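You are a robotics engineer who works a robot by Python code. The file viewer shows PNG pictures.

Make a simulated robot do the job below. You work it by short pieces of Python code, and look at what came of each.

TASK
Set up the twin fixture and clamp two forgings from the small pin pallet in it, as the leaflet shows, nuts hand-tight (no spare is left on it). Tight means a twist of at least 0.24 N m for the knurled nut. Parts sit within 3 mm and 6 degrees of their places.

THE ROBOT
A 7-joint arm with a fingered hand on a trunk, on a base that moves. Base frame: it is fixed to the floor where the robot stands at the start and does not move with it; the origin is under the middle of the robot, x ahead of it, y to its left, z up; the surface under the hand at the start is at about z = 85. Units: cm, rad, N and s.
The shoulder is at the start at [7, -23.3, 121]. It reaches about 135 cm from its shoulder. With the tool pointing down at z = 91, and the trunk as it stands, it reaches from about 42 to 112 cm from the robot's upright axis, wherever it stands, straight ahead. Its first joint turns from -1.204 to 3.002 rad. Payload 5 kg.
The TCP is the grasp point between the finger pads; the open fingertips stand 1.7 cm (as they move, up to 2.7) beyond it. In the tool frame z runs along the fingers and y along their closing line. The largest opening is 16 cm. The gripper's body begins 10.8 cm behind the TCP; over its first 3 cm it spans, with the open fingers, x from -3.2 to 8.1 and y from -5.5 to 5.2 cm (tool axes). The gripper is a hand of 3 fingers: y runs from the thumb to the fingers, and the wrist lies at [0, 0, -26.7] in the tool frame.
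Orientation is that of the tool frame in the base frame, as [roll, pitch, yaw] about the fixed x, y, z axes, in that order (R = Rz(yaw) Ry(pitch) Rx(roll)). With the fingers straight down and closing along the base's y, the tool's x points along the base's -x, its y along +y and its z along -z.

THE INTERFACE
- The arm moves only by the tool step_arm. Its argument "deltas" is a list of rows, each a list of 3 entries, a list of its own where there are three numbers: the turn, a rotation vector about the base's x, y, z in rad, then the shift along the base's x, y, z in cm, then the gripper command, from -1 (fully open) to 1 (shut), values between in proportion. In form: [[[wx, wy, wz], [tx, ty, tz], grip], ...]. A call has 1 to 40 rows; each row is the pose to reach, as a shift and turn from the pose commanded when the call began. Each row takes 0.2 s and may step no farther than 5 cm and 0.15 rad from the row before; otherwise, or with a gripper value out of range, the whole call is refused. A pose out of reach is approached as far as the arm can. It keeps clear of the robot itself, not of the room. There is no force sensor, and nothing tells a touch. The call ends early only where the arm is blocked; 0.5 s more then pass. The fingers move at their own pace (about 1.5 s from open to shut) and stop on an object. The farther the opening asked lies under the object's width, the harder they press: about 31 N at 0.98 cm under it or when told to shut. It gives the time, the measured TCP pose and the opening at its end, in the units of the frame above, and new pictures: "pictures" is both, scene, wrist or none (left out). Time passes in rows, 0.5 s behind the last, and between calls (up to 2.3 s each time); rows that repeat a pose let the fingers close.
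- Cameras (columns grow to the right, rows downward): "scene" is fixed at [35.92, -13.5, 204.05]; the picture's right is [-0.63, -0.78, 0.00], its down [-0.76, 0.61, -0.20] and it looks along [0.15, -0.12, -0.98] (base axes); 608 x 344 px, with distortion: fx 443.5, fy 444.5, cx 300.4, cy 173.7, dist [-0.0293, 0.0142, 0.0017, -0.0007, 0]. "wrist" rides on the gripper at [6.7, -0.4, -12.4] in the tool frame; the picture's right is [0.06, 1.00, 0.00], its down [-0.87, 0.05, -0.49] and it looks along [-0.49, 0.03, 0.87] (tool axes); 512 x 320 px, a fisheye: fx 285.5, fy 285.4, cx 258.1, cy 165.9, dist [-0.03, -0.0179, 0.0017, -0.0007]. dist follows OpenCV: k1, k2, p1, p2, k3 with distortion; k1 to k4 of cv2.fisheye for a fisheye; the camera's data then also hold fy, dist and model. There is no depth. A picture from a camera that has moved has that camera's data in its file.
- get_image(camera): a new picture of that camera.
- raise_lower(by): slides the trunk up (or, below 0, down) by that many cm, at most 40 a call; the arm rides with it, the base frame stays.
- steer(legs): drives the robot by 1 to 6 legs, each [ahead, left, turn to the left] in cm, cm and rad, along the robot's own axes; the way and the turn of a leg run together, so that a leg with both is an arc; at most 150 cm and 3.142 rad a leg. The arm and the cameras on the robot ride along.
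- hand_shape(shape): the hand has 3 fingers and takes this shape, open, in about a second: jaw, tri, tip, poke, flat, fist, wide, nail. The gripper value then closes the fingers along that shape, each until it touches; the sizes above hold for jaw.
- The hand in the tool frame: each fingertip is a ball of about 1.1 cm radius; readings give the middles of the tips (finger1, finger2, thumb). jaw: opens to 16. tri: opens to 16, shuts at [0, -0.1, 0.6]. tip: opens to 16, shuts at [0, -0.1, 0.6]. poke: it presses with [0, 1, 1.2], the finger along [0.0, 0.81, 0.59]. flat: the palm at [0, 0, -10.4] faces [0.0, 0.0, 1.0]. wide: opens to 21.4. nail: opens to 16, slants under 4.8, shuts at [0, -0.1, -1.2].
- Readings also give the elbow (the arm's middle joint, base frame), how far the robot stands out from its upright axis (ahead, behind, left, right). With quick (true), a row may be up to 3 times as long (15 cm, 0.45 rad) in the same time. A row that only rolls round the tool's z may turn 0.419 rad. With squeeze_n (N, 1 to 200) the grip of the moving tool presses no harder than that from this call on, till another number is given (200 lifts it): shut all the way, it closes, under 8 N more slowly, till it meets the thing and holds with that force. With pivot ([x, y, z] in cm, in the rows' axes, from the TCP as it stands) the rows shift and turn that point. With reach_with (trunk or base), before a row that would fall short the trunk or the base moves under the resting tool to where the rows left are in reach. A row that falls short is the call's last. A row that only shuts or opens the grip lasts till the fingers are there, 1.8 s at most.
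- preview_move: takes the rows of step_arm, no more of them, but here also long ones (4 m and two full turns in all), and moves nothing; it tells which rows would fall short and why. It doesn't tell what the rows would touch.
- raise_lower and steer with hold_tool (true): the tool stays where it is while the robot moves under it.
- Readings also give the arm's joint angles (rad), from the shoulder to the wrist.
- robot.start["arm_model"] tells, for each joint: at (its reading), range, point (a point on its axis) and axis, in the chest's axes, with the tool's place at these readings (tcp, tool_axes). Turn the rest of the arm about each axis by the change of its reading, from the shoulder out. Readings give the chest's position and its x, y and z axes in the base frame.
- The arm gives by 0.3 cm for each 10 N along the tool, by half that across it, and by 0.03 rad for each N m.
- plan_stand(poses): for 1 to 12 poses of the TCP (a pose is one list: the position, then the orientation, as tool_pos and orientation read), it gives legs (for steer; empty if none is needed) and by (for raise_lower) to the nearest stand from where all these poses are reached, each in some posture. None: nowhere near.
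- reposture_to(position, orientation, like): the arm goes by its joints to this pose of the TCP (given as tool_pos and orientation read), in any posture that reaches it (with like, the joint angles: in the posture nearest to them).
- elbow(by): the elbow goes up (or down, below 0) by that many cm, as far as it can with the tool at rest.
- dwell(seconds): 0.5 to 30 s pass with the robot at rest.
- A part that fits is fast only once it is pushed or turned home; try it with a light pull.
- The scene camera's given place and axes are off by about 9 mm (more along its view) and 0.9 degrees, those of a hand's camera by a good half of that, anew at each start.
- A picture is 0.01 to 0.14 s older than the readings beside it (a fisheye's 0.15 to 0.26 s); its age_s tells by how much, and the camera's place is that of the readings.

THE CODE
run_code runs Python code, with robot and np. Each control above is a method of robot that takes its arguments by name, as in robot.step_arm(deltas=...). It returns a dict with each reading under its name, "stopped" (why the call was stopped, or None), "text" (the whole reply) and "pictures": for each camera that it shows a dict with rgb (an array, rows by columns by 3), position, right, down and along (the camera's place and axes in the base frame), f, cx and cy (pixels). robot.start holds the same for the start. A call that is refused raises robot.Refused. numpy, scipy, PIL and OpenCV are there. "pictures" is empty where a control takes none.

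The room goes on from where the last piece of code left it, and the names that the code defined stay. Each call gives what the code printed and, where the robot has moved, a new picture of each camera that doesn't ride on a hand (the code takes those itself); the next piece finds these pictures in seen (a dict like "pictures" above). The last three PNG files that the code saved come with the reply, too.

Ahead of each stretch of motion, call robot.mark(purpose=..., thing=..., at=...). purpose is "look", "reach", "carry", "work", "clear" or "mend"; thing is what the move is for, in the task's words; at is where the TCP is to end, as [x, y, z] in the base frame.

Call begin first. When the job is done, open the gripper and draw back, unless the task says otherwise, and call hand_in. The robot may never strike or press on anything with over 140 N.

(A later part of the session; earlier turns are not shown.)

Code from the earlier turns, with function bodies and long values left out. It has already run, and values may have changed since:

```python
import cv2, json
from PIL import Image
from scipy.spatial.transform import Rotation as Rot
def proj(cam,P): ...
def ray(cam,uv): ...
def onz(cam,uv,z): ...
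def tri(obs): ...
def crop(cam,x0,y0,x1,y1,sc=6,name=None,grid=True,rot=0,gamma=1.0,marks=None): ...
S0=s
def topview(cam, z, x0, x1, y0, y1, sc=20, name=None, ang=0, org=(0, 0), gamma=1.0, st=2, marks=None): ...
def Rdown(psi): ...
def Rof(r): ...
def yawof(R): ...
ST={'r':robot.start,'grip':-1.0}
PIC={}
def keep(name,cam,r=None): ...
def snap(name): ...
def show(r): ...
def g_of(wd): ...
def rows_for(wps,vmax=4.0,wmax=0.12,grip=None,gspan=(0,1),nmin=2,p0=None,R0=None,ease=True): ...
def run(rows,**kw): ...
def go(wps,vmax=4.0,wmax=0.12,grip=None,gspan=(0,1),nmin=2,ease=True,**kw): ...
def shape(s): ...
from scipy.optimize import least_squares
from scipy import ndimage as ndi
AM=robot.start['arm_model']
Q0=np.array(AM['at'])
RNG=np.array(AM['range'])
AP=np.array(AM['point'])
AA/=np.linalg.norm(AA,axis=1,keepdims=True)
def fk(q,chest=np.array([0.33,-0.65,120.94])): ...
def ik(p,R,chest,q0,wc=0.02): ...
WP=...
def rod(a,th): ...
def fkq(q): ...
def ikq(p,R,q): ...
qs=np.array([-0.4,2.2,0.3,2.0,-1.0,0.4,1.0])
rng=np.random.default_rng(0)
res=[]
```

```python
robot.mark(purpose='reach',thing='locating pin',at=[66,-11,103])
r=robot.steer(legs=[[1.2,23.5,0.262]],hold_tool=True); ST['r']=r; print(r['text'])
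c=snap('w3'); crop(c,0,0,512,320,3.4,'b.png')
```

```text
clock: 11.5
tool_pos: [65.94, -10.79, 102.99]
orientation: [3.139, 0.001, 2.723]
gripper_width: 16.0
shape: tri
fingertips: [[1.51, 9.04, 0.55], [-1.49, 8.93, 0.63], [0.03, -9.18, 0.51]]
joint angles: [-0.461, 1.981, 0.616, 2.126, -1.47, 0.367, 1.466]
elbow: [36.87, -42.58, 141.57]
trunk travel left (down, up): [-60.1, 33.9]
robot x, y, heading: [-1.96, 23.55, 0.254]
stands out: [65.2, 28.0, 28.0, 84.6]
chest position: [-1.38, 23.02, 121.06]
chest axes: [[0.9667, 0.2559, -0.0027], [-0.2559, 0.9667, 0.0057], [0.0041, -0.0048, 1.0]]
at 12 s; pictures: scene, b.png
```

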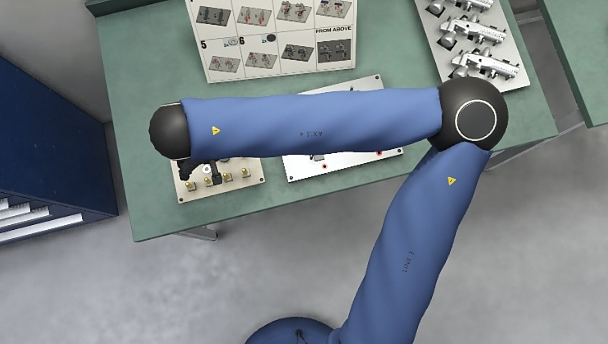

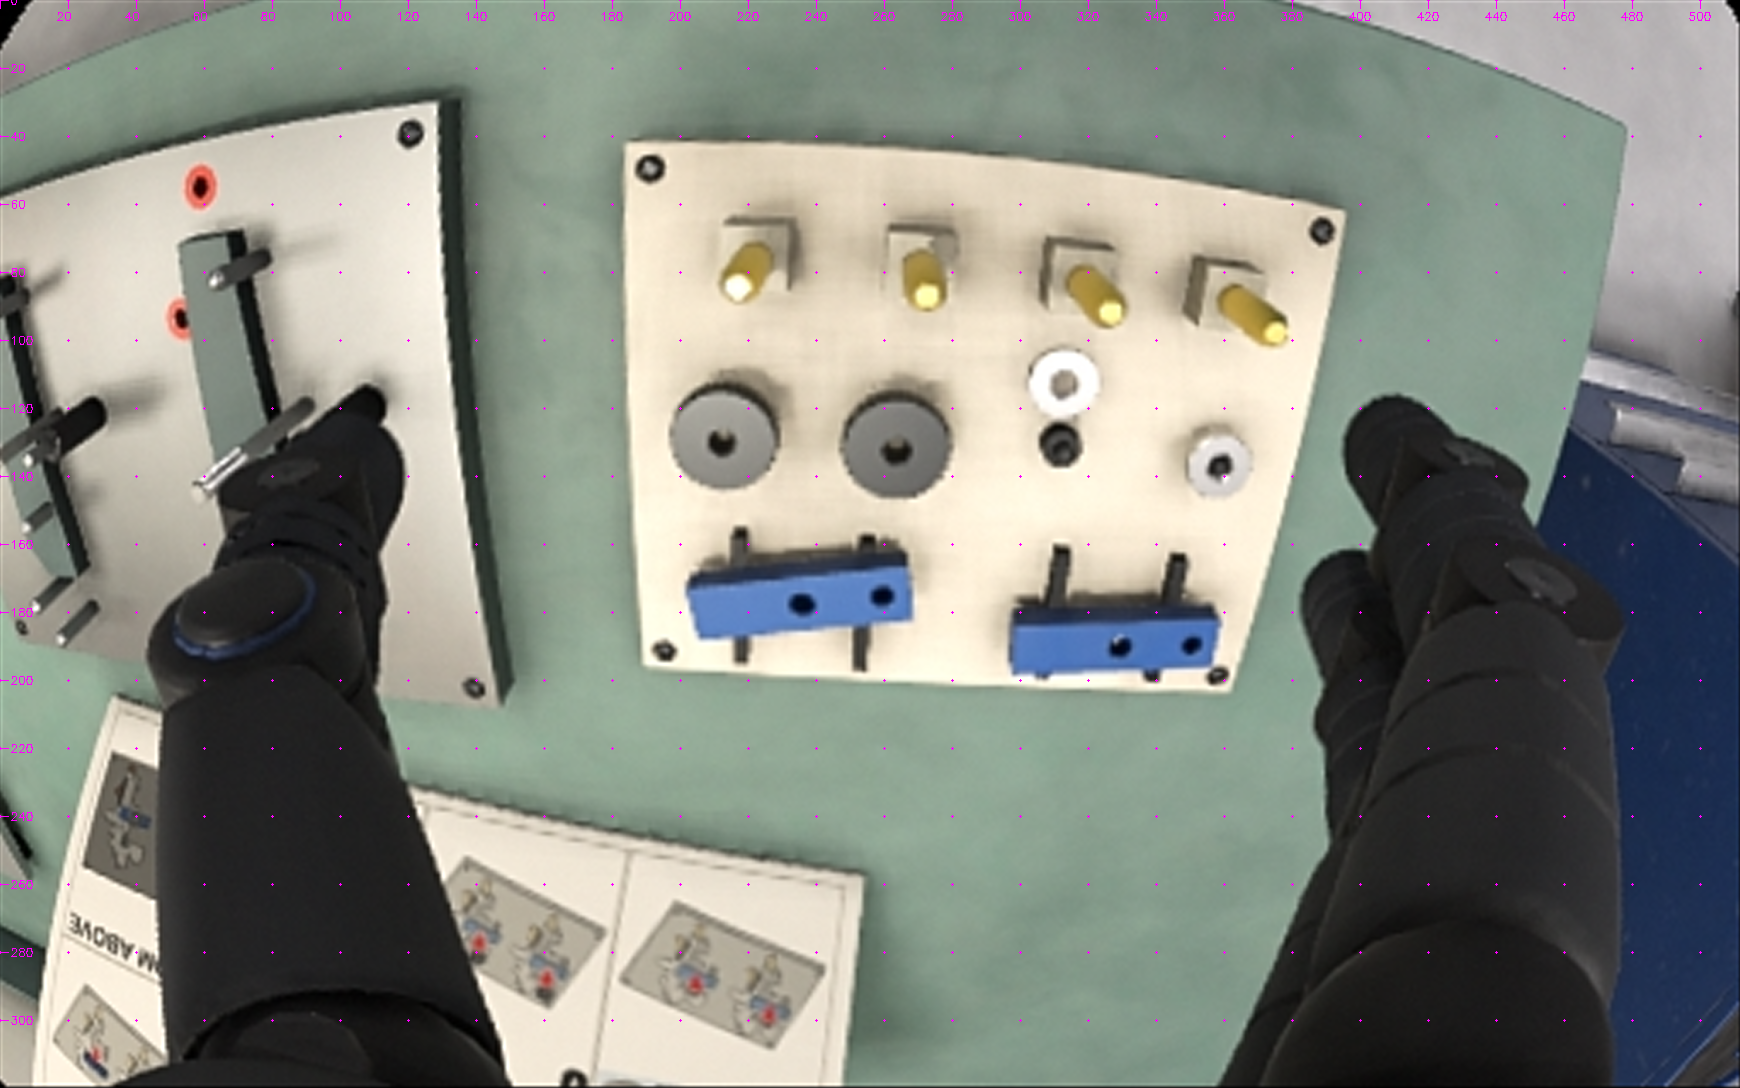

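```python
keep('s3',seen['scene'])
def blob(cam,uv,rad=7,mode='dark',frac=0.5,ret=False):
    sc=8; x0,y0=uv[0]-rad,uv[1]-rad
    o=crop(cam,x0,y0,x0+2*rad,y0+2*rad,sc,grid=False).astype(float)
    if mode=='dark': g=-o.mean(2)
    elif mode=='bright': g=o.mean(2)
    elif mode=='red': g=-o[...,1]
    elif mode=='gold': g=o[...,0]-o[...,2]
    elif mode=='blue': g=o[...,2]-o[...,0]
    elif mode=='darkb': g=-o[...,2]
    n=g.shape[0]; yy,xx=np.mgrid[:g.shape[0],:g.shape[1]]; rr=np.hypot(xx-rad*sc,yy-rad*sc)/sc
    bg=np.median(g[(rr>rad*0.8)&(rr<=rad)]); fg=np.percentile(g[rr<rad*0.6],90)
    m=ndi.binary_fill_holes((g>bg+frac*(fg-bg))&(rr<=rad))
    lab,k=ndi.label(m)
    if k==0: return None
    best=max(range(1,k+1),key=lambda i:((lab==i)&(rr<rad*0.5)).sum())
    m=lab==best
    c=np.array([x0+xx[m].mean()/sc,y0+yy[m].mean()/sc])
    return (c,2*np.sqrt(m.sum()/np.pi)/sc) if ret else c
OBS={}
def add(pic,name,uv,rad=7,mode='dark',frac=0.5,sig=0.2):
    c=np.array(uv,float)
    if mode:
        for _ in range(2): c=blob(PIC[pic],c,rad,mode,frac)
    OBS[(pic,name)]=(c,sig); return c
for n,uv in dict(FfR=(205.3,65),FfL=(362.3,146.5),FnL=(425.6,47.8),KnR=(444.5,79.1)).items(): add('w0',n,uv,5,frac=.4)
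add('w0','KfR',(394.6,154.7),4,frac=.4); add('w0','KnL',(493.6,134.6),3,frac=.4,sig=.4)
add('w0','A1',(383.8,18.4),4,'dark',.6); add('w0','A2',(360.8,36.6),4,'dark',.6)
for n,uv in dict(FnR=(142.4,32.2),FnL=(395.6,50.5),FfR=(155,188),FfL=(361.2,198.8),KnR=(436.8,73.5)).items(): add('w1',n,uv,6 if n[1]=='n' and n[0]=='F' else 5,frac=.4)
for n,uv in dict(B1=(186,36.5),B2=(171.7,78.2),A1=(321.4,43.5),A2=(302,84)).items(): add('w1',n,uv,6,'dark',.5)
for p,d in (('w2',(0,0)),('w3',(-1,1.2))):
    for n,uv in dict(FnL=(121.6,38),FfL=(140.3,201.2),KnR=(192.3,48),KnL=(389.8,66.5),KfR=(196.2,190.3)).items(): add(p,n,np.add(uv,d),6.5 if n[1]=='n' else 5,frac=.4)
    add(p,'KfL',np.add((359.2,197.5),d),4,frac=.4,sig=.4); add(p,'A1',np.add((60,53.6),d),4.5,'dark',.55)
    add(p,'FfR',np.add((7,184),d),3,frac=.4,sig=.6)
for n,uv in dict(FfR=(376.6,77),FfL=(272,102.5),FnL=(290.7,177.2),FnR=(398.8,150.2),KnR=(261,179),KfR=(246.1,116.4),KnL=(180.7,199.3),KfL=(168,135.8)).items(): add('s0',n,uv,3,frac=.4,sig=.25)
for n,uv in dict(A1=(324.2,165.9),A2=(325.6,146.6),B1=(378.6,152.3),B2=(379.6,133.3)).items(): add('s0',n,uv,3,'dark',.6,sig=.25)
def corr(cam,x):
    B=np.stack([cam['right'],cam['down'],cam['along']],1)
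    u,_,vt=np.linalg.svd(B); B=u@vt
    B2=B@Rot.from_rotvec(x[3:6]).as_matrix()
    c=dict(cam); c['position']=np.array(cam['position'])+B@x[:3]; c['right'],c['down'],c['along']=B2.T; return c
CAL={'w':np.zeros(6),'s':np.zeros(6)}; LM={}; DP={}
def cam(name,own=True):
    c=corr(PIC[name],CAL['s' if PIC[name]['model']!='fisheye' else 'w'])
    if own and name in DP: c=corr(c,DP[name])
    return c
EXTRA=[]
def BA(verbose=True,sp=0.04,sr=0.0012):
    names=sorted({n for _,n in OBS}); pics=sorted({p for p,_ in OBS if PIC[p]['model']=='fisheye'}); allp=sorted({p for p,_ in OBS})
    for n in names:
        if n not in LM:
            ob=[(cam(p),OBS[(p,m)][0]) for p,m in OBS if m==n]
            LM[n]=onz(ob[0][0],ob[0][1],86.5)[0]
    x0=np.r_[CAL['w'],CAL['s'],np.concatenate([LM[n] for n in names]),np.concatenate([DP.get(p,np.zeros(6)) for p in pics])]
    byp={p:[(n,OBS[(p,n)]) for (pp,n) in OBS if pp==p] for p in allp}
    def unpack(x):
        Lm={n:x[12+3*i:15+3*i] for i,n in enumerate(names)}; o=12+3*len(names)
        return Lm,{p:x[o+6*i:o+6*i+6] for i,p in enumerate(pics)}
    def f(x,det=False):
        Lm,D=unpack(x); out=[x[:3]/0.35,x[3:6]/0.006,x[6:9]/0.9,x[9:12]/0.014]; rep={}
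        for p in allp:
            c=corr(corr(PIC[p],x[:6]),D[p]) if p in D else corr(PIC[p],x[6:12])
            e=proj(c,[Lm[n] for n,_ in byp[p]])-np.array([o[0] for _,o in byp[p]])
            out.append((e/np.array([o[1] for _,o in byp[p]])[:,None]).ravel()); rep[p]=e
            if p in D: out+= [D[p][:3]/sp,D[p][3:]/sr]
        for grp in (('A1','A2','B1','B2'),('FfR','FfL','FnL','FnR'),('KnR','KnL','KfR','KfL')):
            z=np.array([Lm[n][2] for n in grp]); out.append((z-z.mean())/0.01)
        for g in EXTRA: out.append(np.ravel(g(x,Lm)))
        return rep if det else np.concatenate(out)
    s=least_squares(f,x0,x_scale='jac',loss='soft_l1',f_scale=2.0)
    x=s.x; CAL['w']=x[:6]; CAL['s']=x[6:12]; Lm,D=unpack(x); LM.update(Lm); DP.update(D)
    sd=np.sqrt(np.diag(np.linalg.inv(s.jac.T@s.jac)))
    print('cost %.1f n %d'%(s.cost,len(s.fun)),'w',x[:3],np.degrees(x[3:6]),'sd',sd[:3],np.degrees(sd[3:6]),'s',x[6:9],np.degrees(x[9:12]))
    if verbose:
        for i,n in enumerate(names): print(n,Lm[n],sd[12+3*i:15+3*i])
        for p,e in f(x,True).items(): print(p,'rms %.2f max %.2f'%(np.sqrt((e**2).mean()),np.abs(e).max()),(D[p][:3],np.degrees(D[p][3:])) if p in D else '')
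BA()
for a,b in (('FnL','FnR'),('FfL','FfR'),('FnL','FfL'),('FnR','FfR'),('KnL','KnR'),('KnR','KfR'),('A1','B1'),('A2','B2'),('A1','A2')):
    d=LM[b]-LM[a]; print(a,b,'%.2f %.2f'%(np.linalg.norm(d),np.degrees(np.arctan2(d[1],d[0]))))
```

```text
cost 14.7 n 138 w [0.54 0.49 0.03] [-0.03 -0.12  0.15] sd [0.23 0.29 0.32] [0.11 0.1  0.12] s [-1.29  0.45  1.26] [-0.75 -0.85 -0.18]
A1 [ 52.5  -30.99  86.62] [0.23 0.23 0.38]
A2 [ 56.35 -34.61  86.62] [0.23 0.22 0.38]
B1 [ 46.27 -44.82  86.62] [0.25 0.24 0.38]
B2 [ 50.13 -48.45  86.62] [0.24 0.23 0.38]
FfL [ 75.23 -30.98  86.64] [0.21 0.2  0.38]
FfR [ 62.99 -58.26  86.64] [0.23 0.22 0.38]
FnL [ 55.64 -22.12  86.64] [0.23 0.23 0.38]
FnR [ 43.36 -49.4   86.64] [0.25 0.24 0.38]
KfL [86.   -2.94 85.45] [0.21 0.21 0.38]
KfR [ 76.93 -23.11  85.45] [0.21 0.2  0.38]
KnL [69.51  4.5  85.45] [0.23 0.23 0.38]
KnR [ 60.42 -15.65  85.45] [0.23 0.22 0.38]
s0 rms 0.05 max 0.08 
w0 rms 0.07 max 0.19 (array([ 0.02, -0.01, -0.01]), array([0.04, 0.02, 0.03]))
w1 rms 0.04 max 0.09 (array([-0.03,  0.01,  0.04]), array([-0.02, -0.06,  0.01]))
w2 rms 0.08 max 0.13 (array([ 0.02,  0.08, -0.04]), array([-0.1 ,  0.04, -0.03]))
w3 rms 0.11 max 0.26 (array([-0.01, -0.06,  0.01]), array([ 0.07, -0.01, -0.01]))
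FnL FnR 29.92 -114.24
FfL FfR 29.90 -114.16
FnL FfL 21.50 -24.34
FnR FfR 21.54 -24.29
KnL KnR 22.10 -114.28
KnR KfR 18.12 -24.31
A1 B1 15.17 -114.22
A2 B2 15.18 -114.21
A1 A2 5.29 -43.18
at 12 s; pictures: none, as the robot has not moved
```

```python
c0=PIC['w0']
# nominal mount from the pictures
Ms=[];Ts=[]
for k in ('w0','w1','w2','w3'):
    c=PIC[k]; B=np.stack([c['right'],c['down'],c['along']],1)
    Ms.append(c['tool_R'].T@B); Ts.append(c['tool_R'].T@(c['position']-c['tool_pos']))
print(np.round(Ts,3)); MR=Rot.from_matrix(Ms).mean().as_matrix(); MT=np.mean(Ts,0); print(np.round(MR,4),MT)
def toolcam(name,x=None):
    c=dict(PIC[name]); c['position']=MT; c['right'],c['down'],c['along']=MR.T
    return corr(c,CAL['w'] if x is None else x)
def sph(c,P,r,n=60):
    d=np.array(P)-c['position']; L=np.linalg.norm(d); d=d/L; a=np.cross(d,[0.3,0.1,1]); a/=np.linalg.norm(a); b=np.cross(d,a)
    t=np.linspace(0,2*np.pi,n); th=np.arcsin(r/L)
    return proj(c,c['position']+np.cos(th)*d+np.sin(th)*(np.outer(np.cos(t),a)+np.outer(np.sin(t),b)))
def over(name,box,sc,curves,fn=None,gamma=1.0,grid=True):
    o=crop(PIC[name],*box,sc,gamma=gamma,grid=grid); cols=[(0,255,255),(255,255,0),(255,60,60),(0,255,0)]
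    for i,cv in enumerate(curves):
        col=cols[0]
        if isinstance(cv,tuple): cv,ci=cv; col=cols[ci]
        q=np.round((np.array(cv)-box[:2])*sc*8).astype(np.int32)
        if len(q)==1: cv2.drawMarker(o,tuple(int(v//8) for v in q[0]),col,cv2.MARKER_CROSS,9,1)
        else: cv2.polylines(o,[q],False,col,1,cv2.LINE_AA,3)
    if fn: Image.fromarray(o).save(fn)
    return o
tc=toolcam('w3'); t0=toolcam('w3',np.zeros(6))
cv=[(sph(tc,t,1.1),0) for t in PIC['w3']['tips']]+[(sph(t0,t,1.1),2) for t in PIC['w3']['tips']]
a=over('w3',(55,100,135,200),9,cv,gamma=0.55); b=over('w3',(370,100,460,200),9,cv,gamma=0.55)
Image.fromarray(np.hstack([a,b])).save('a.png')
```

```text
[[  6.47  -0.52 -12.42]
 [  6.88  -0.26 -12.55]
 [  6.79  -0.47 -12.44]
 [  6.7   -0.35 -12.67]]
[[ 0.06 -0.87 -0.49]
 [ 1.    0.05  0.03]
 [-0.   -0.49  0.87]] [  6.71  -0.4  -12.52]
at 12 s; pictures: a.png
```

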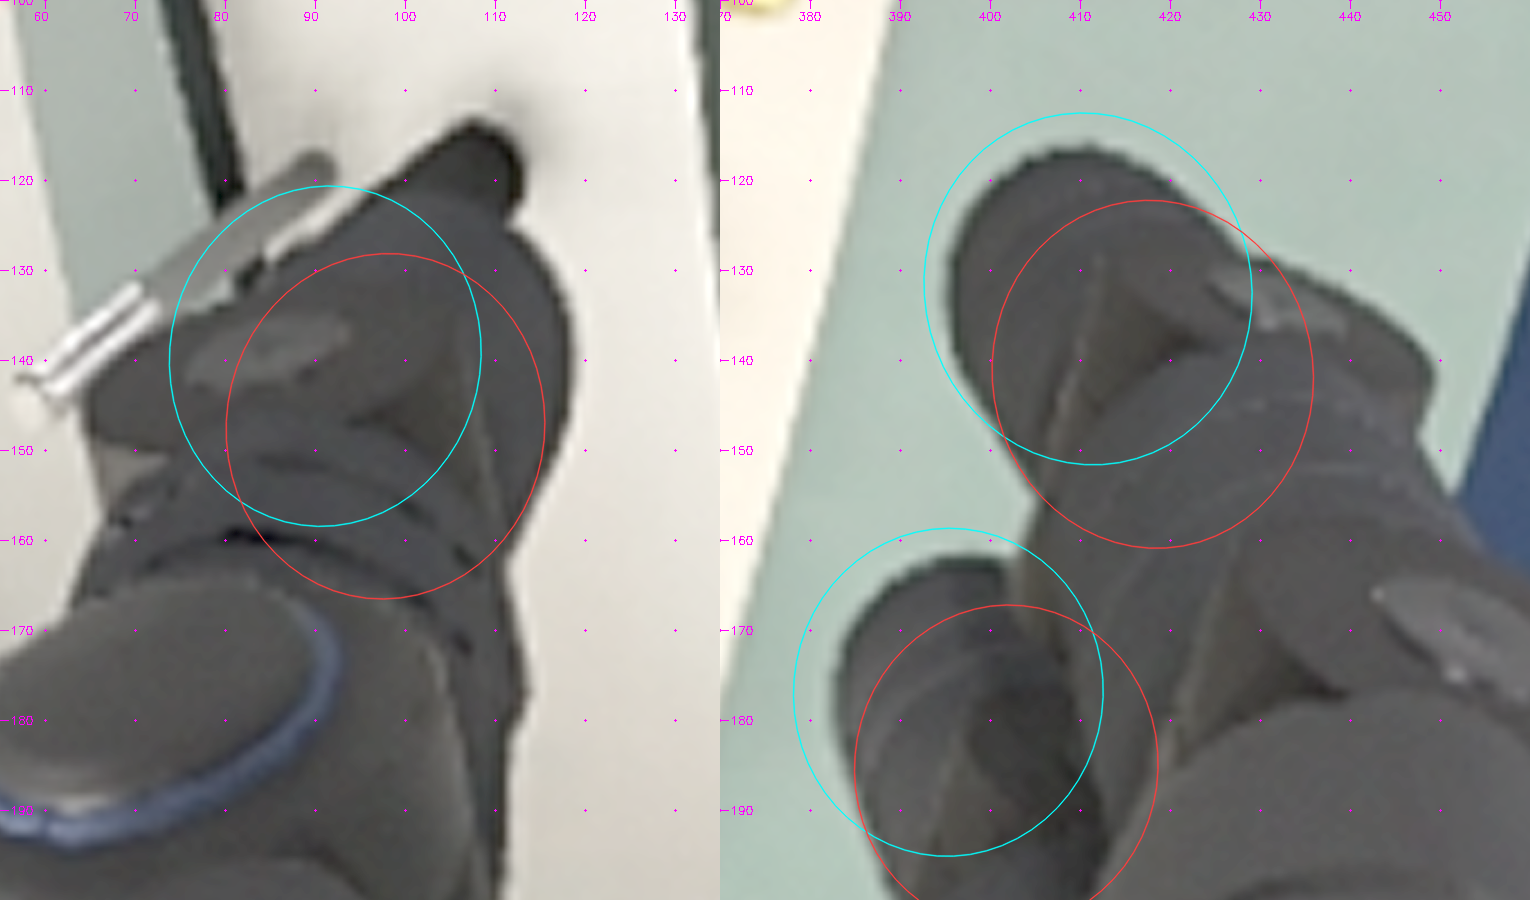

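```python
for M in Ms: print(np.degrees(Rot.from_matrix(MR.T@M).as_rotvec()))
c=robot.get_image(camera='wrist'); print(c['text']); c=c['pictures']['wrist']; print(c['position'],PIC['w3']['position'],c['along'],PIC['w3']['along'],c['age_s'])
print(np.abs(c['rgb'].astype(float)-PIC['w3']['rgb']).mean())
import copy
RAW={k:{kk:v[kk] for kk in ('position','right','down','along')} for k,v in PIC.items()}
def use_tool(flag):
    for k,c in PIC.items():
        if c['model']!='fisheye': continue
        if k not in RAW: RAW[k]={kk:c[kk] for kk in ('position','right','down','along')}
        if flag:
            c['position']=c['tool_pos']+c['tool_R']@MT; c['right'],c['down'],c['along']=(c['tool_R']@MR).T
        else: c.update(RAW[k])
for fl in (True,False):
    use_tool(fl); DP.clear(); print('tool' if fl else 'camera data'); BA(False)
    for p in DP: print(p,DP[p][:3],np.degrees(DP[p][3:]))
    print(LM['A1'],LM['KnR'])
```

```text
[-0.04  0.03  0.05]
[ 0.02  0.01 -0.08]
[ 0.01 -0.01 -0.08]
[ 0.   -0.03  0.11]
taken
[ 59.65  -8.41 115.65] [ 59.65  -8.41 115.65] [ 0.46 -0.17 -0.87] [ 0.46 -0.17 -0.87] 0.24
7.065948486328125
tool
cost 8.5 n 138 w [-0.24  0.16 -0.09] [-0.05 -0.13 -0.01] sd [0.21 0.25 0.31] [0.11 0.09 0.11] s [-0.62  0.49  1.05] [-0.73 -0.74 -0.34]
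w0 [0.   0.01 0.  ] [-0.   -0.02  0.05]
w1 [-0.01 -0.01  0.01] [ 0.02 -0.   -0.03]
w2 [-0.02  0.02  0.03] [-0.04  0.02 -0.11]
w3 [ 0.02 -0.01 -0.04] [ 0.02 -0.    0.07]
[ 51.96 -31.75  86.47] [ 59.87 -16.34  85.25]
camera data
cost 14.7 n 138 w [0.54 0.49 0.03] [-0.03 -0.12  0.15] sd [0.23 0.29 0.32] [0.11 0.1  0.12] s [-1.29  0.45  1.26] [-0.75 -0.85 -0.18]
w0 [ 0.02 -0.01 -0.01] [0.04 0.02 0.03]
w1 [-0.03  0.01  0.04] [-0.02 -0.06  0.01]
w2 [ 0.02  0.08 -0.04] [-0.1   0.04 -0.03]
w3 [-0.01 -0.06  0.01] [ 0.07 -0.01 -0.01]
[ 52.5  -30.99  86.62] [ 60.42 -15.65  85.45]
at 12 s; pictures: none, as the robot has not moved
```

```python
use_tool(True); DP.clear(); BA(False)
_keep=keep
def keep(name,cam_,r=None):
    c=_keep(name,cam_,r)
    if c['model']=='fisheye':
        RAW[name]={kk:c[kk] for kk in ('position','right','down','along')}
        c['position']=c['tool_pos']+c['tool_R']@MT; c['right'],c['down'],c['along']=(c['tool_R']@MR).T
    DP.pop(name,None)
    return c
ims=[robot.get_image(camera='wrist')['pictures']['wrist']['rgb'].astype(float) for _ in range(4)]
for i in ims: print(i.mean((0,1)), np.abs(i/i.mean()-ims[0]/ims[0].mean()).mean()*i.mean())
def snap(name,n=3):
    cs=[robot.get_image(camera='wrist')['pictures']['wrist'] for _ in range(n)]
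    c=dict(cs[-1]); c['rgb']=np.round(np.mean([k['rgb'].astype(float) for k in cs],0)).astype(np.uint8)
    return keep(name,c)
def edge_pts(name,c0,angs,r0,r1,sign=1,chan=None):
    im=PIC[name]['rgb'].astype(float); g=im.mean(2) if chan is None else im@np.array(chan,float)
    out=[]; rs=np.arange(r0,r1,0.1)
    for a in np.radians(angs):
        v=ndi.map_coordinates(g,[c0[1]+rs*np.sin(a),c0[0]+rs*np.cos(a)],order=3)
        d=ndi.gaussian_filter1d(v,5,order=1)*sign; i=np.argmax(d)
        out.append([c0[0]+rs[i]*np.cos(a),c0[1]+rs[i]*np.sin(a)])
    return np.array(out)
E=[edge_pts('w1',(411.5,132),np.arange(140,300,6),10,24),edge_pts('w1',(398,177),np.arange(150,270,6),10,22),edge_pts('w1',(102,138),np.arange(-120,40,6),10,24)]
tc=toolcam('w1')
for e,t in zip(E,PIC['w1']['tips']):
    d=ray(tc,e); n=np.linalg.lstsq(d,np.ones(len(d)),rcond=None)[0]; th=np.arccos(1/np.linalg.norm(n)); n/=np.linalg.norm(n)
    L=(t-tc['position'])@n
    print('tip',t,'seen at',tc['position']+n*L,'radius',L*np.sin(th),'res',np.std(np.arccos(d@n))*285)
a=over('w1',(55,100,135,200),9,[[p] for p in E[2]],gamma=0.55); b=over('w1',(370,100,460,200),9,[[p] for p in np.r_[E[0],E[1]]],gamma=0.55)
Image.fromarray(np.hstack([a,b])).save('a.png')
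```

```text
cost 8.5 n 138 w [-0.24  0.16 -0.09] [-0.05 -0.13 -0.01] sd [0.21 0.25 0.31] [0.11 0.09 0.11] s [-0.62  0.49  1.05] [-0.73 -0.74 -0.34]
[138.02 142.99 133.25] 0.0
[127.61 131.78 122.68] 1.151280969084595
[135.73 140.42 130.8 ] 1.0239827693871866
[138.39 143.41 133.63] 0.9653986349133807
tip [1.51 9.04 0.55] seen at [1.61 8.46 0.97] radius 0.9899523985748194 res 0.18246252489645687
tip [-1.49  8.99  0.69] seen at [-1.43  8.53  1.04] radius 1.0131506633668594 res 0.1063813291900996
tip [ 0.03 -9.18  0.51] seen at [ 0.25 -9.23  0.58] radius 1.0874691722775625 res 0.23167211169620672
at 12 s; pictures: a.png
```

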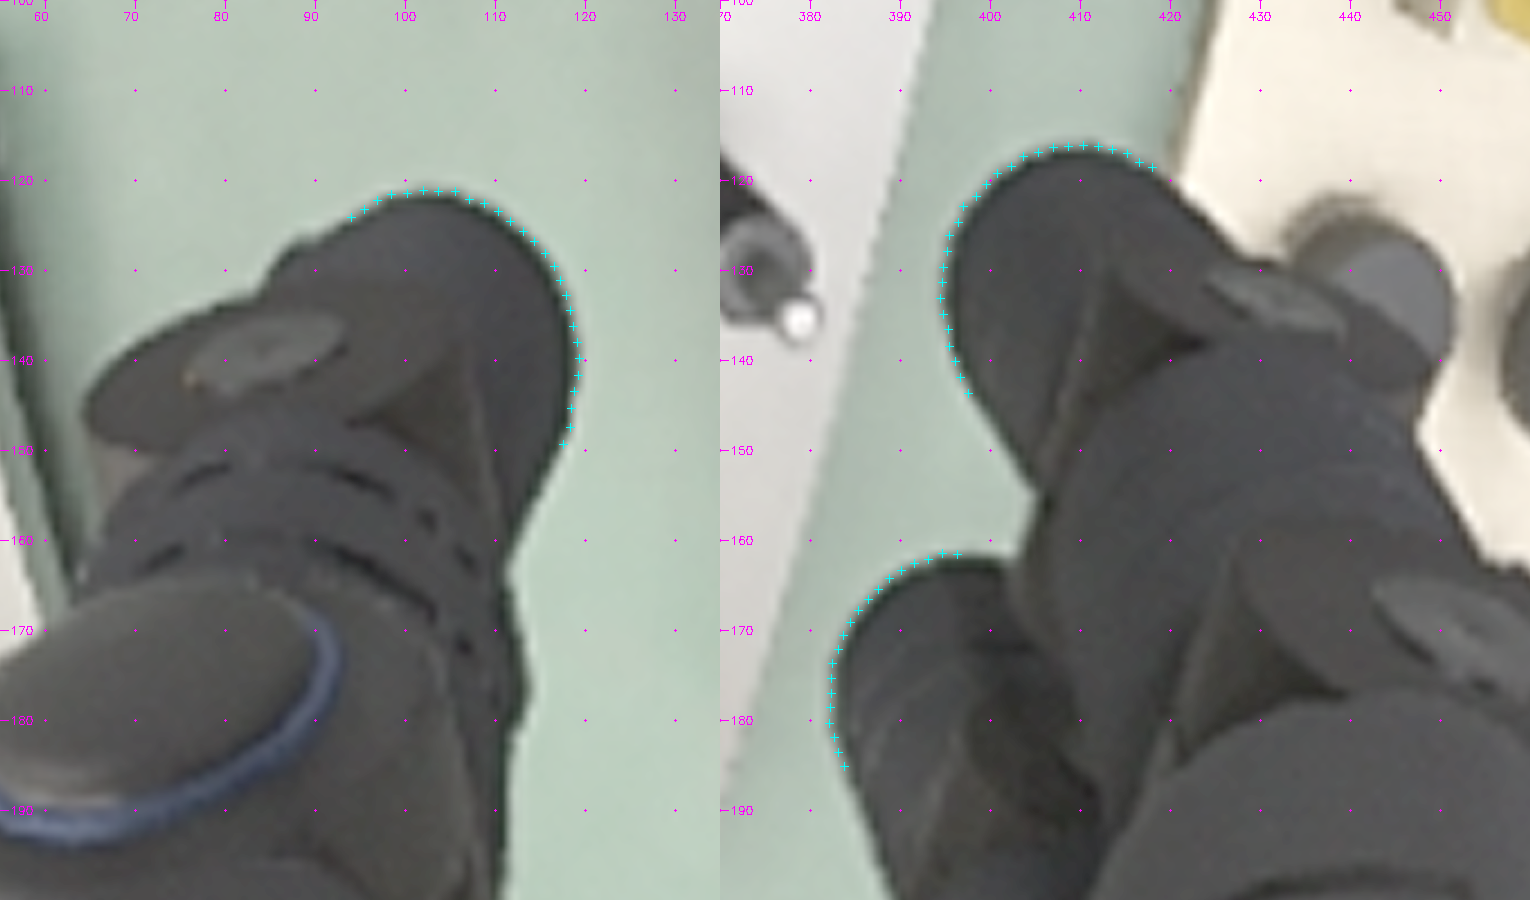

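```python
TIPOBS=[]
def tipfit(name,e,t):
    tc=toolcam(name); d=ray(tc,e); n=np.linalg.lstsq(d,np.ones(len(d)),rcond=None)[0]; th=np.arccos(1/np.linalg.norm(n)); n/=np.linalg.norm(n)
    L=(t-tc['position'])@n
    return proj(tc,tc['position']+n*L)[0],tc['position']+n*L,L*np.sin(th)
tm=np.array([[1.5,9.05,0.62],[-1.5,9.0,0.64],[0.02,-9.19,0.51]])
for e,t in zip(E,tm): TIPOBS.append((tipfit('w1',e,t)[0],t))
def tipres(x,Lm):
    tc=toolcam('w1',x[:6]); return (proj(tc,[t for _,t in TIPOBS])-np.array([u for u,_ in TIPOBS]))/1.0
EXTRA[:]=[tipres]
BA()
print(tipres(CAL['w'],LM))
for e,t in zip(E,tm): print(tipfit('w1',e,t))
snap('w3')
crop(PIC['w3'],195,50,395,160,9,'a.png'); crop(PIC['w1'],425,70,512,200,9,'b.png')
```

```text
cost 12.1 n 144 w [ 0.14  0.45 -0.59] [-0.08 -0.18  0.07] sd [0.06 0.05 0.08] [0.11 0.09 0.09] s [-0.88  0.53  0.51] [-0.71 -0.78 -0.24]
A1 [ 52.08 -31.39  87.06] [0.07 0.06 0.09]
A2 [ 55.94 -35.02  87.06] [0.07 0.06 0.1 ]
B1 [ 45.85 -45.26  87.06] [0.08 0.07 0.1 ]
B2 [ 49.72 -48.9   87.06] [0.08 0.08 0.1 ]
FfL [ 74.88 -31.37  87.07] [0.07 0.06 0.09]
FfR [ 62.62 -58.74  87.07] [0.09 0.08 0.09]
FnL [ 55.22 -22.49  87.07] [0.07 0.06 0.09]
FnR [ 42.93 -49.86  87.07] [0.09 0.08 0.09]
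KfL [85.63 -3.24 85.85] [0.11 0.08 0.1 ]
KfR [ 76.58 -23.47  85.85] [0.08 0.06 0.1 ]
KnL [69.09  4.2  85.85] [0.08 0.08 0.1 ]
KnR [ 60.01 -16.    85.85] [0.07 0.06 0.1 ]
s0 rms 0.04 max 0.07 
w0 rms 0.06 max 0.14 (array([-0.  ,  0.02,  0.02]), array([-0.05, -0.04,  0.06]))
w1 rms 0.03 max 0.06 (array([-0.01, -0.04, -0.01]), array([ 0.06,  0.  , -0.03]))
w2 rms 0.11 max 0.35 (array([-0.02,  0.02,  0.03]), array([-0.03,  0.01, -0.12]))
w3 rms 0.09 max 0.23 (array([ 0.02, -0.01, -0.04]), array([ 0.03, -0.  ,  0.07]))
[[ 0.77  0.49]
 [-0.1  -0.56]
 [ 0.05  0.11]]
(array([410.55, 133.31]), array([1.51, 9.01, 0.65]), np.float64(1.0088785142988494))
(array([397.57, 177.68]), array([-1.53,  9.01,  0.62]), np.float64(1.0254219799015256))
(array([101.71, 140.37]), array([ 0.03, -9.19,  0.51]), np.float64(1.1295049728423523))
at 12 s; pictures: a.png, b.png
```

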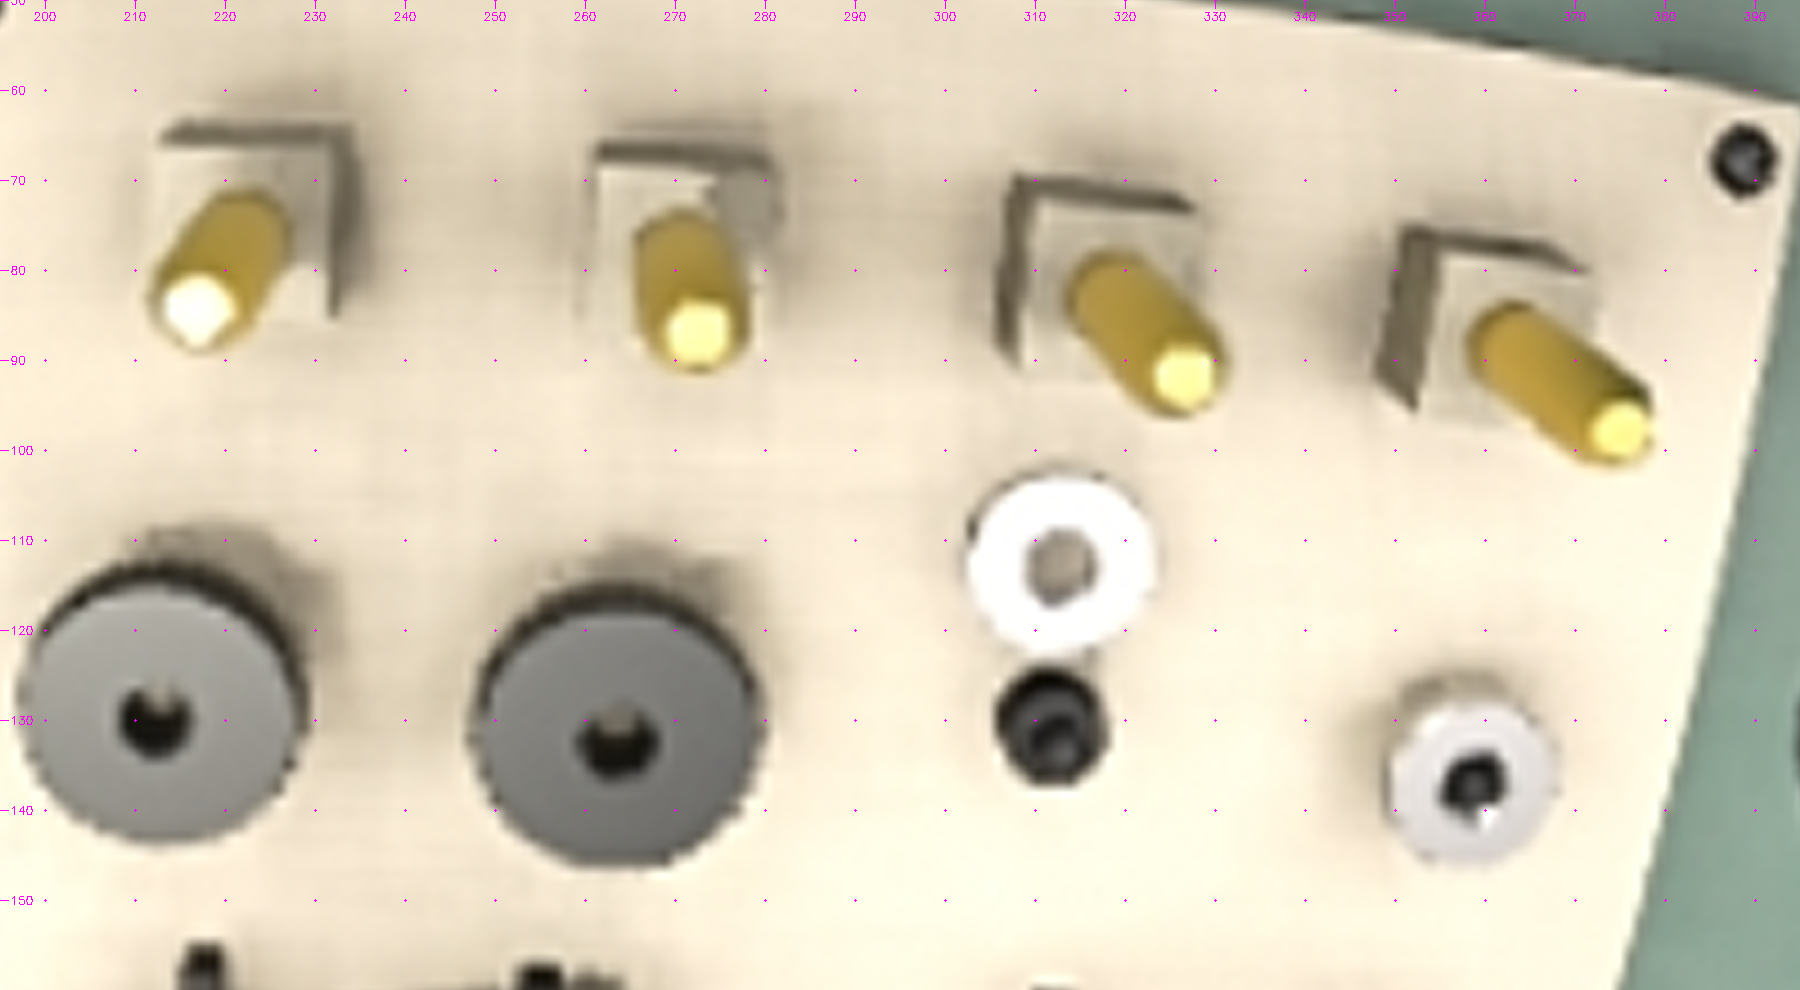

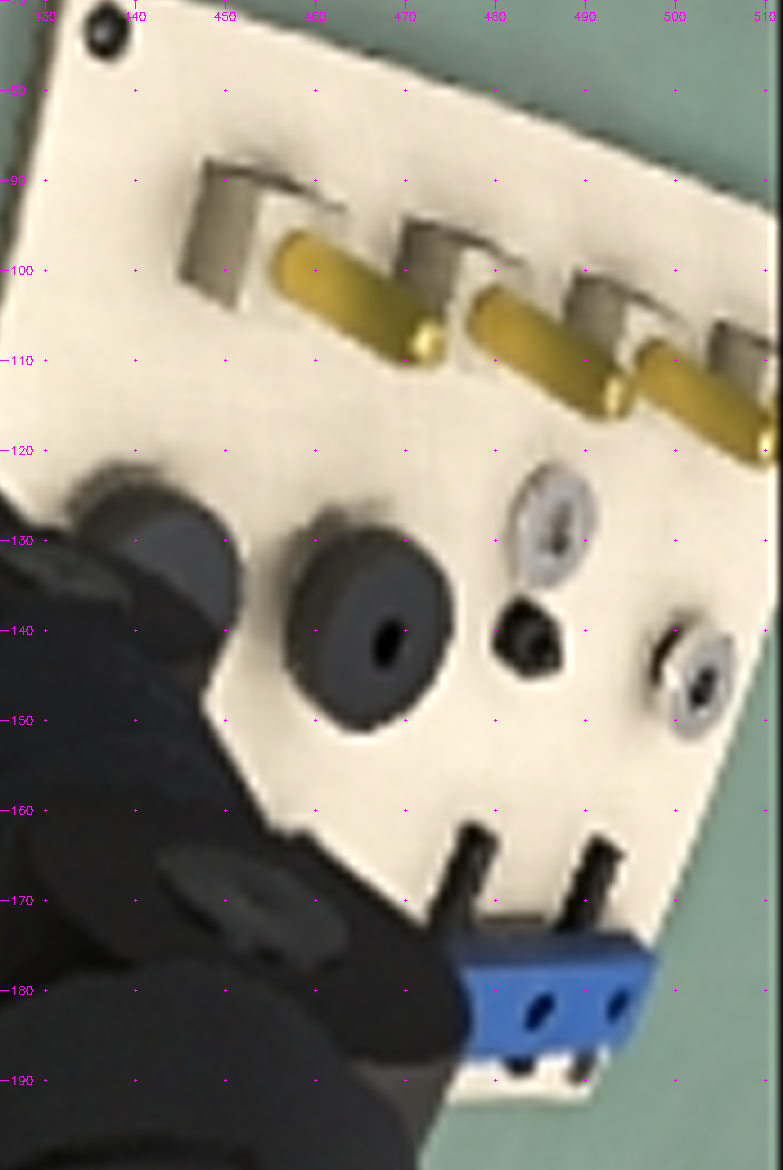

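```python
def T(*a):
    P,e=tri([(cam(a[i]),a[i+1]) for i in range(0,len(a),2)]); return P,np.array(e).round(1).tolist()
PSI=np.radians(-24.25); U=np.array([np.cos(PSI),np.sin(PSI),0]); V=np.array([-np.sin(PSI),np.cos(PSI),0]); Z=np.array([0,0,1.])
tops=[blob(PIC['w3'],u,5.5,'bright',.5,True) for u in ((217,84.4),(272.5,86.9),(326.6,91.7),(375,97.8))]; print(tops)
print('p1',T('w3',(217,84.4),'w1',(472.3,108),'w0',(464.3,109.5)))
print('p2',T('w3',(272.5,86.9),'w1',(493.4,114)))
print('p3',T('w3',(326.6,91.7),'w1',(510.2,119.3)))
print('p4',T('w3',(375,97.8),'w0',(495.8,146.6)))
print('blk corner',T('w3',(212.7,66),'w1',(453.6,92)), T('w3',(261.2,68.3),'w1',(476,98)))
print('nut2',T('w3',(263.5,132.3),'w1',(468,141.5),'w0',(450.3,138.8)))
print('nut1',T('w3',(212.3,130),'w0',(435.2,125.3)))
print('wflat',T('w3',(312.8,112.9),'w1',(486.8,128.5),'w0',(464.8,139.5)))
print('wpost',T('w3',(358.6,137),'w1',(503,146.2),'w0',(472.7,161)))
print('strapR holes',T('w3',(235.7,177.5),'s0',(228.6,131.8)),T('w3',(259.3,175.3),'w1',(493.6,181.5)),T('w3',(235.7,177.5),'w1',(485,182.3)))
print('studA',T('w1',(363.8,142.7),'w0',(397,85.5),'w3',(58.7,144)),'heelA',T('w1',(379,135.4),'w0',(402.5,91)))
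print('studB',T('w1',(210.3,133.2),'w0',(306,25.5)),'heelB',T('w1',(241.3,124.7),'w0',(320,35.3)))
def circ(c,P,r,n=40,ax=None):
    t=np.linspace(0,2*np.pi,n); return proj(c,np.array(P)+r*np.c_[np.cos(t),np.sin(t),0*t])
for n in ('A1','B2'):
    p='w1'; c_,d=blob(PIC[p],OBS[(p,n)][0],6,'dark',.5,True); print(n,'hole dia',d/285*np.linalg.norm(LM[n]-cam(p)['position']))
```

```text
[(array([216.89,  84.5 ]), np.float64(7.3222483878985045)), (array([272.48,  87.9 ]), np.float64(7.850652948152559)), (array([327.37,  92.81]), np.float64(7.656938171454498)), (array([376.4 ,  98.88]), np.float64(7.5917049315125915))]
p1 (array([ 63.84, -13.8 ,  91.25]), [[-0.1, -0.5], [0.3, 0.2], [-0.2, 0.0]])
p2 (array([65.89, -9.26, 91.21]), [[0.0, -0.2], [-0.0, 0.1]])
p3 (array([67.96, -4.68, 91.12]), [[0.0, -0.2], [-0.0, 0.1]])
p4 (array([69.92, -0.21, 91.28]), [[-0.1, -0.2], [-0.0, 0.1]])
blk corner (array([ 62.61, -14.32,  87.4 ]), [[-0.0, 0.7], [0.1, -0.5]]) (array([64.6 , -9.81, 87.5 ]), [[-0.0, 0.3], [0.0, -0.2]])
nut2 (array([ 71.19, -12.01,  87.71]), [[-0.2, -0.1], [-0.1, -0.3], [0.1, 0.3]])
nut1 (array([ 68.91, -17.09,  87.72]), [[-0.1, -0.4], [-0.0, 0.2]])
wflat (array([71.38, -6.16, 86.26]), [[-0.1, -0.6], [-0.2, 0.2], [0.1, 0.2]])
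wpost (array([75.81, -1.78, 87.  ]), [[0.1, 0.1], [-0.1, 0.0], [0.1, -0.1]])
strapR holes (array([ 75.39, -16.97,  87.87]), [[0.1, 0.1], [0.1, 0.0]]) (array([ 72.19, -12.92,  95.92]), [[-0.3, 8.2], [0.1, -5.2]]) (array([ 71.6 , -14.84,  95.94]), [[-0.2, 7.3], [0.1, -4.8]])
studA (array([ 61.69, -31.14,  94.37]), [[0.3, -0.3], [-0.2, 0.0], [-0.1, 0.2]]) heelA (array([ 62.78, -28.68,  92.06]), [[0.0, 0.0], [-0.0, -0.0]])
studB (array([ 55.46, -45.08,  94.5 ]), [[-0.1, -0.1], [0.1, 0.1]]) heelB (array([ 56.64, -42.57,  91.73]), [[-0.4, -0.3], [0.2, 0.3]])
A1 hole dia 0.7834006090044323
B2 hole dia 0.7772669647605001
at 12 s; pictures: none, as the robot has not moved
```

```python
PINS=[np.array([63.84,-13.80,91.2])+5.0*i*V for i in range(4)]
RD=Rdown(PSI)
p=PINS[0].copy(); p[2]=94.2
robot.mark(purpose='reach',thing='locating pin',at=[float(p[0]),float(p[1]),90.5])
go([(p,RD)],vmax=2.2,grip=g_of(3.0),gspan=(0,0.5))
c=snap('w4'); tc=toolcam('w4'); cw=cam('w4')
over('w4',(0,0,512,320),3.4,[(sph(tc,t,1.03),0) for t in c['tips']]+[(circ(cw,q,0.38),2) for q in PINS],'a.png',gamma=0.8)
```

```text
t 13.4 pos [63.78, -13.77, 94.28] yaw -23.98 tilt [0. 0.] w 5.57 stop None 
  tips [[1.52, 3.23, 0.71], [-1.45, 3.22, 0.7], [-0.03, -4.69, 0.47]] q [-0.328, 2.014, 0.23, 2.19, -1.22, 0.262, 1.47]
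at 14 s; pictures: scene, a.png
```

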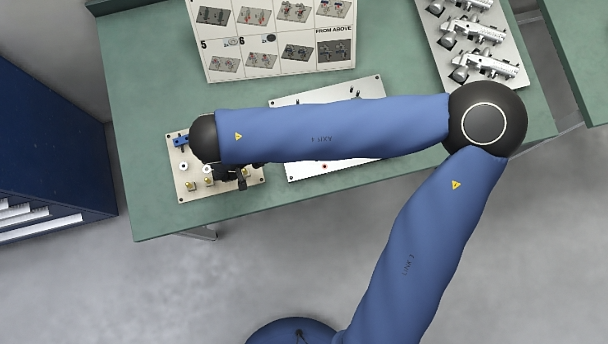

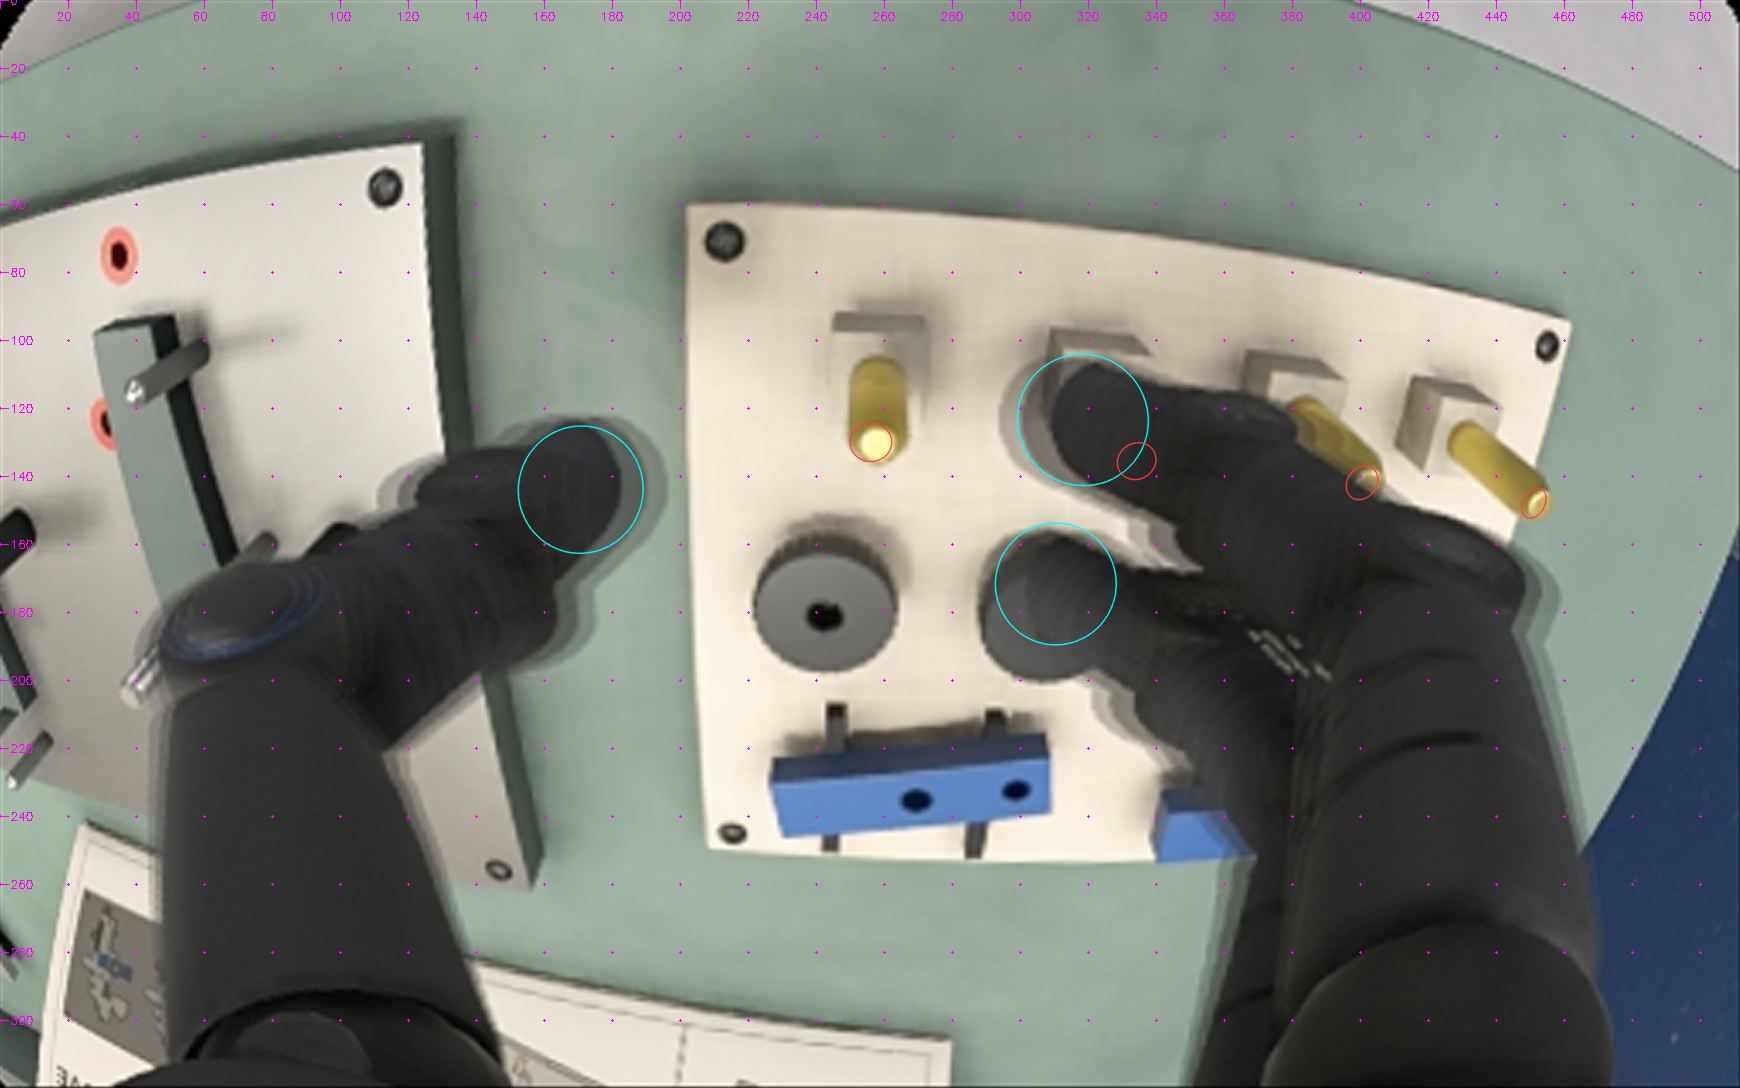

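```python
def rest(t=0.5):
    r=robot.dwell(seconds=t); ST['r']=r; show(r); return r
rest()
c=snap('w4'); tc=toolcam('w4'); cw=cam('w4')
over('w4',(0,0,512,320),3.4,[(sph(tc,t,1.03),0) for t in c['tips']]+[(circ(cw,q,0.38),2) for q in PINS],'a.png',gamma=0.8)
```

```text
t 14.3 pos [63.82, -13.82, 94.27] yaw -23.98 tilt [0. 0.] w 3.14 stop None 
  tips [[1.52, 2.44, 0.57], [-1.44, 2.44, 0.62], [0.01, -2.93, 0.5]] q [-0.326, 2.014, 0.23, 2.189, -1.22, 0.26, 1.468]
at 14 s; pictures: scene, a.png
```

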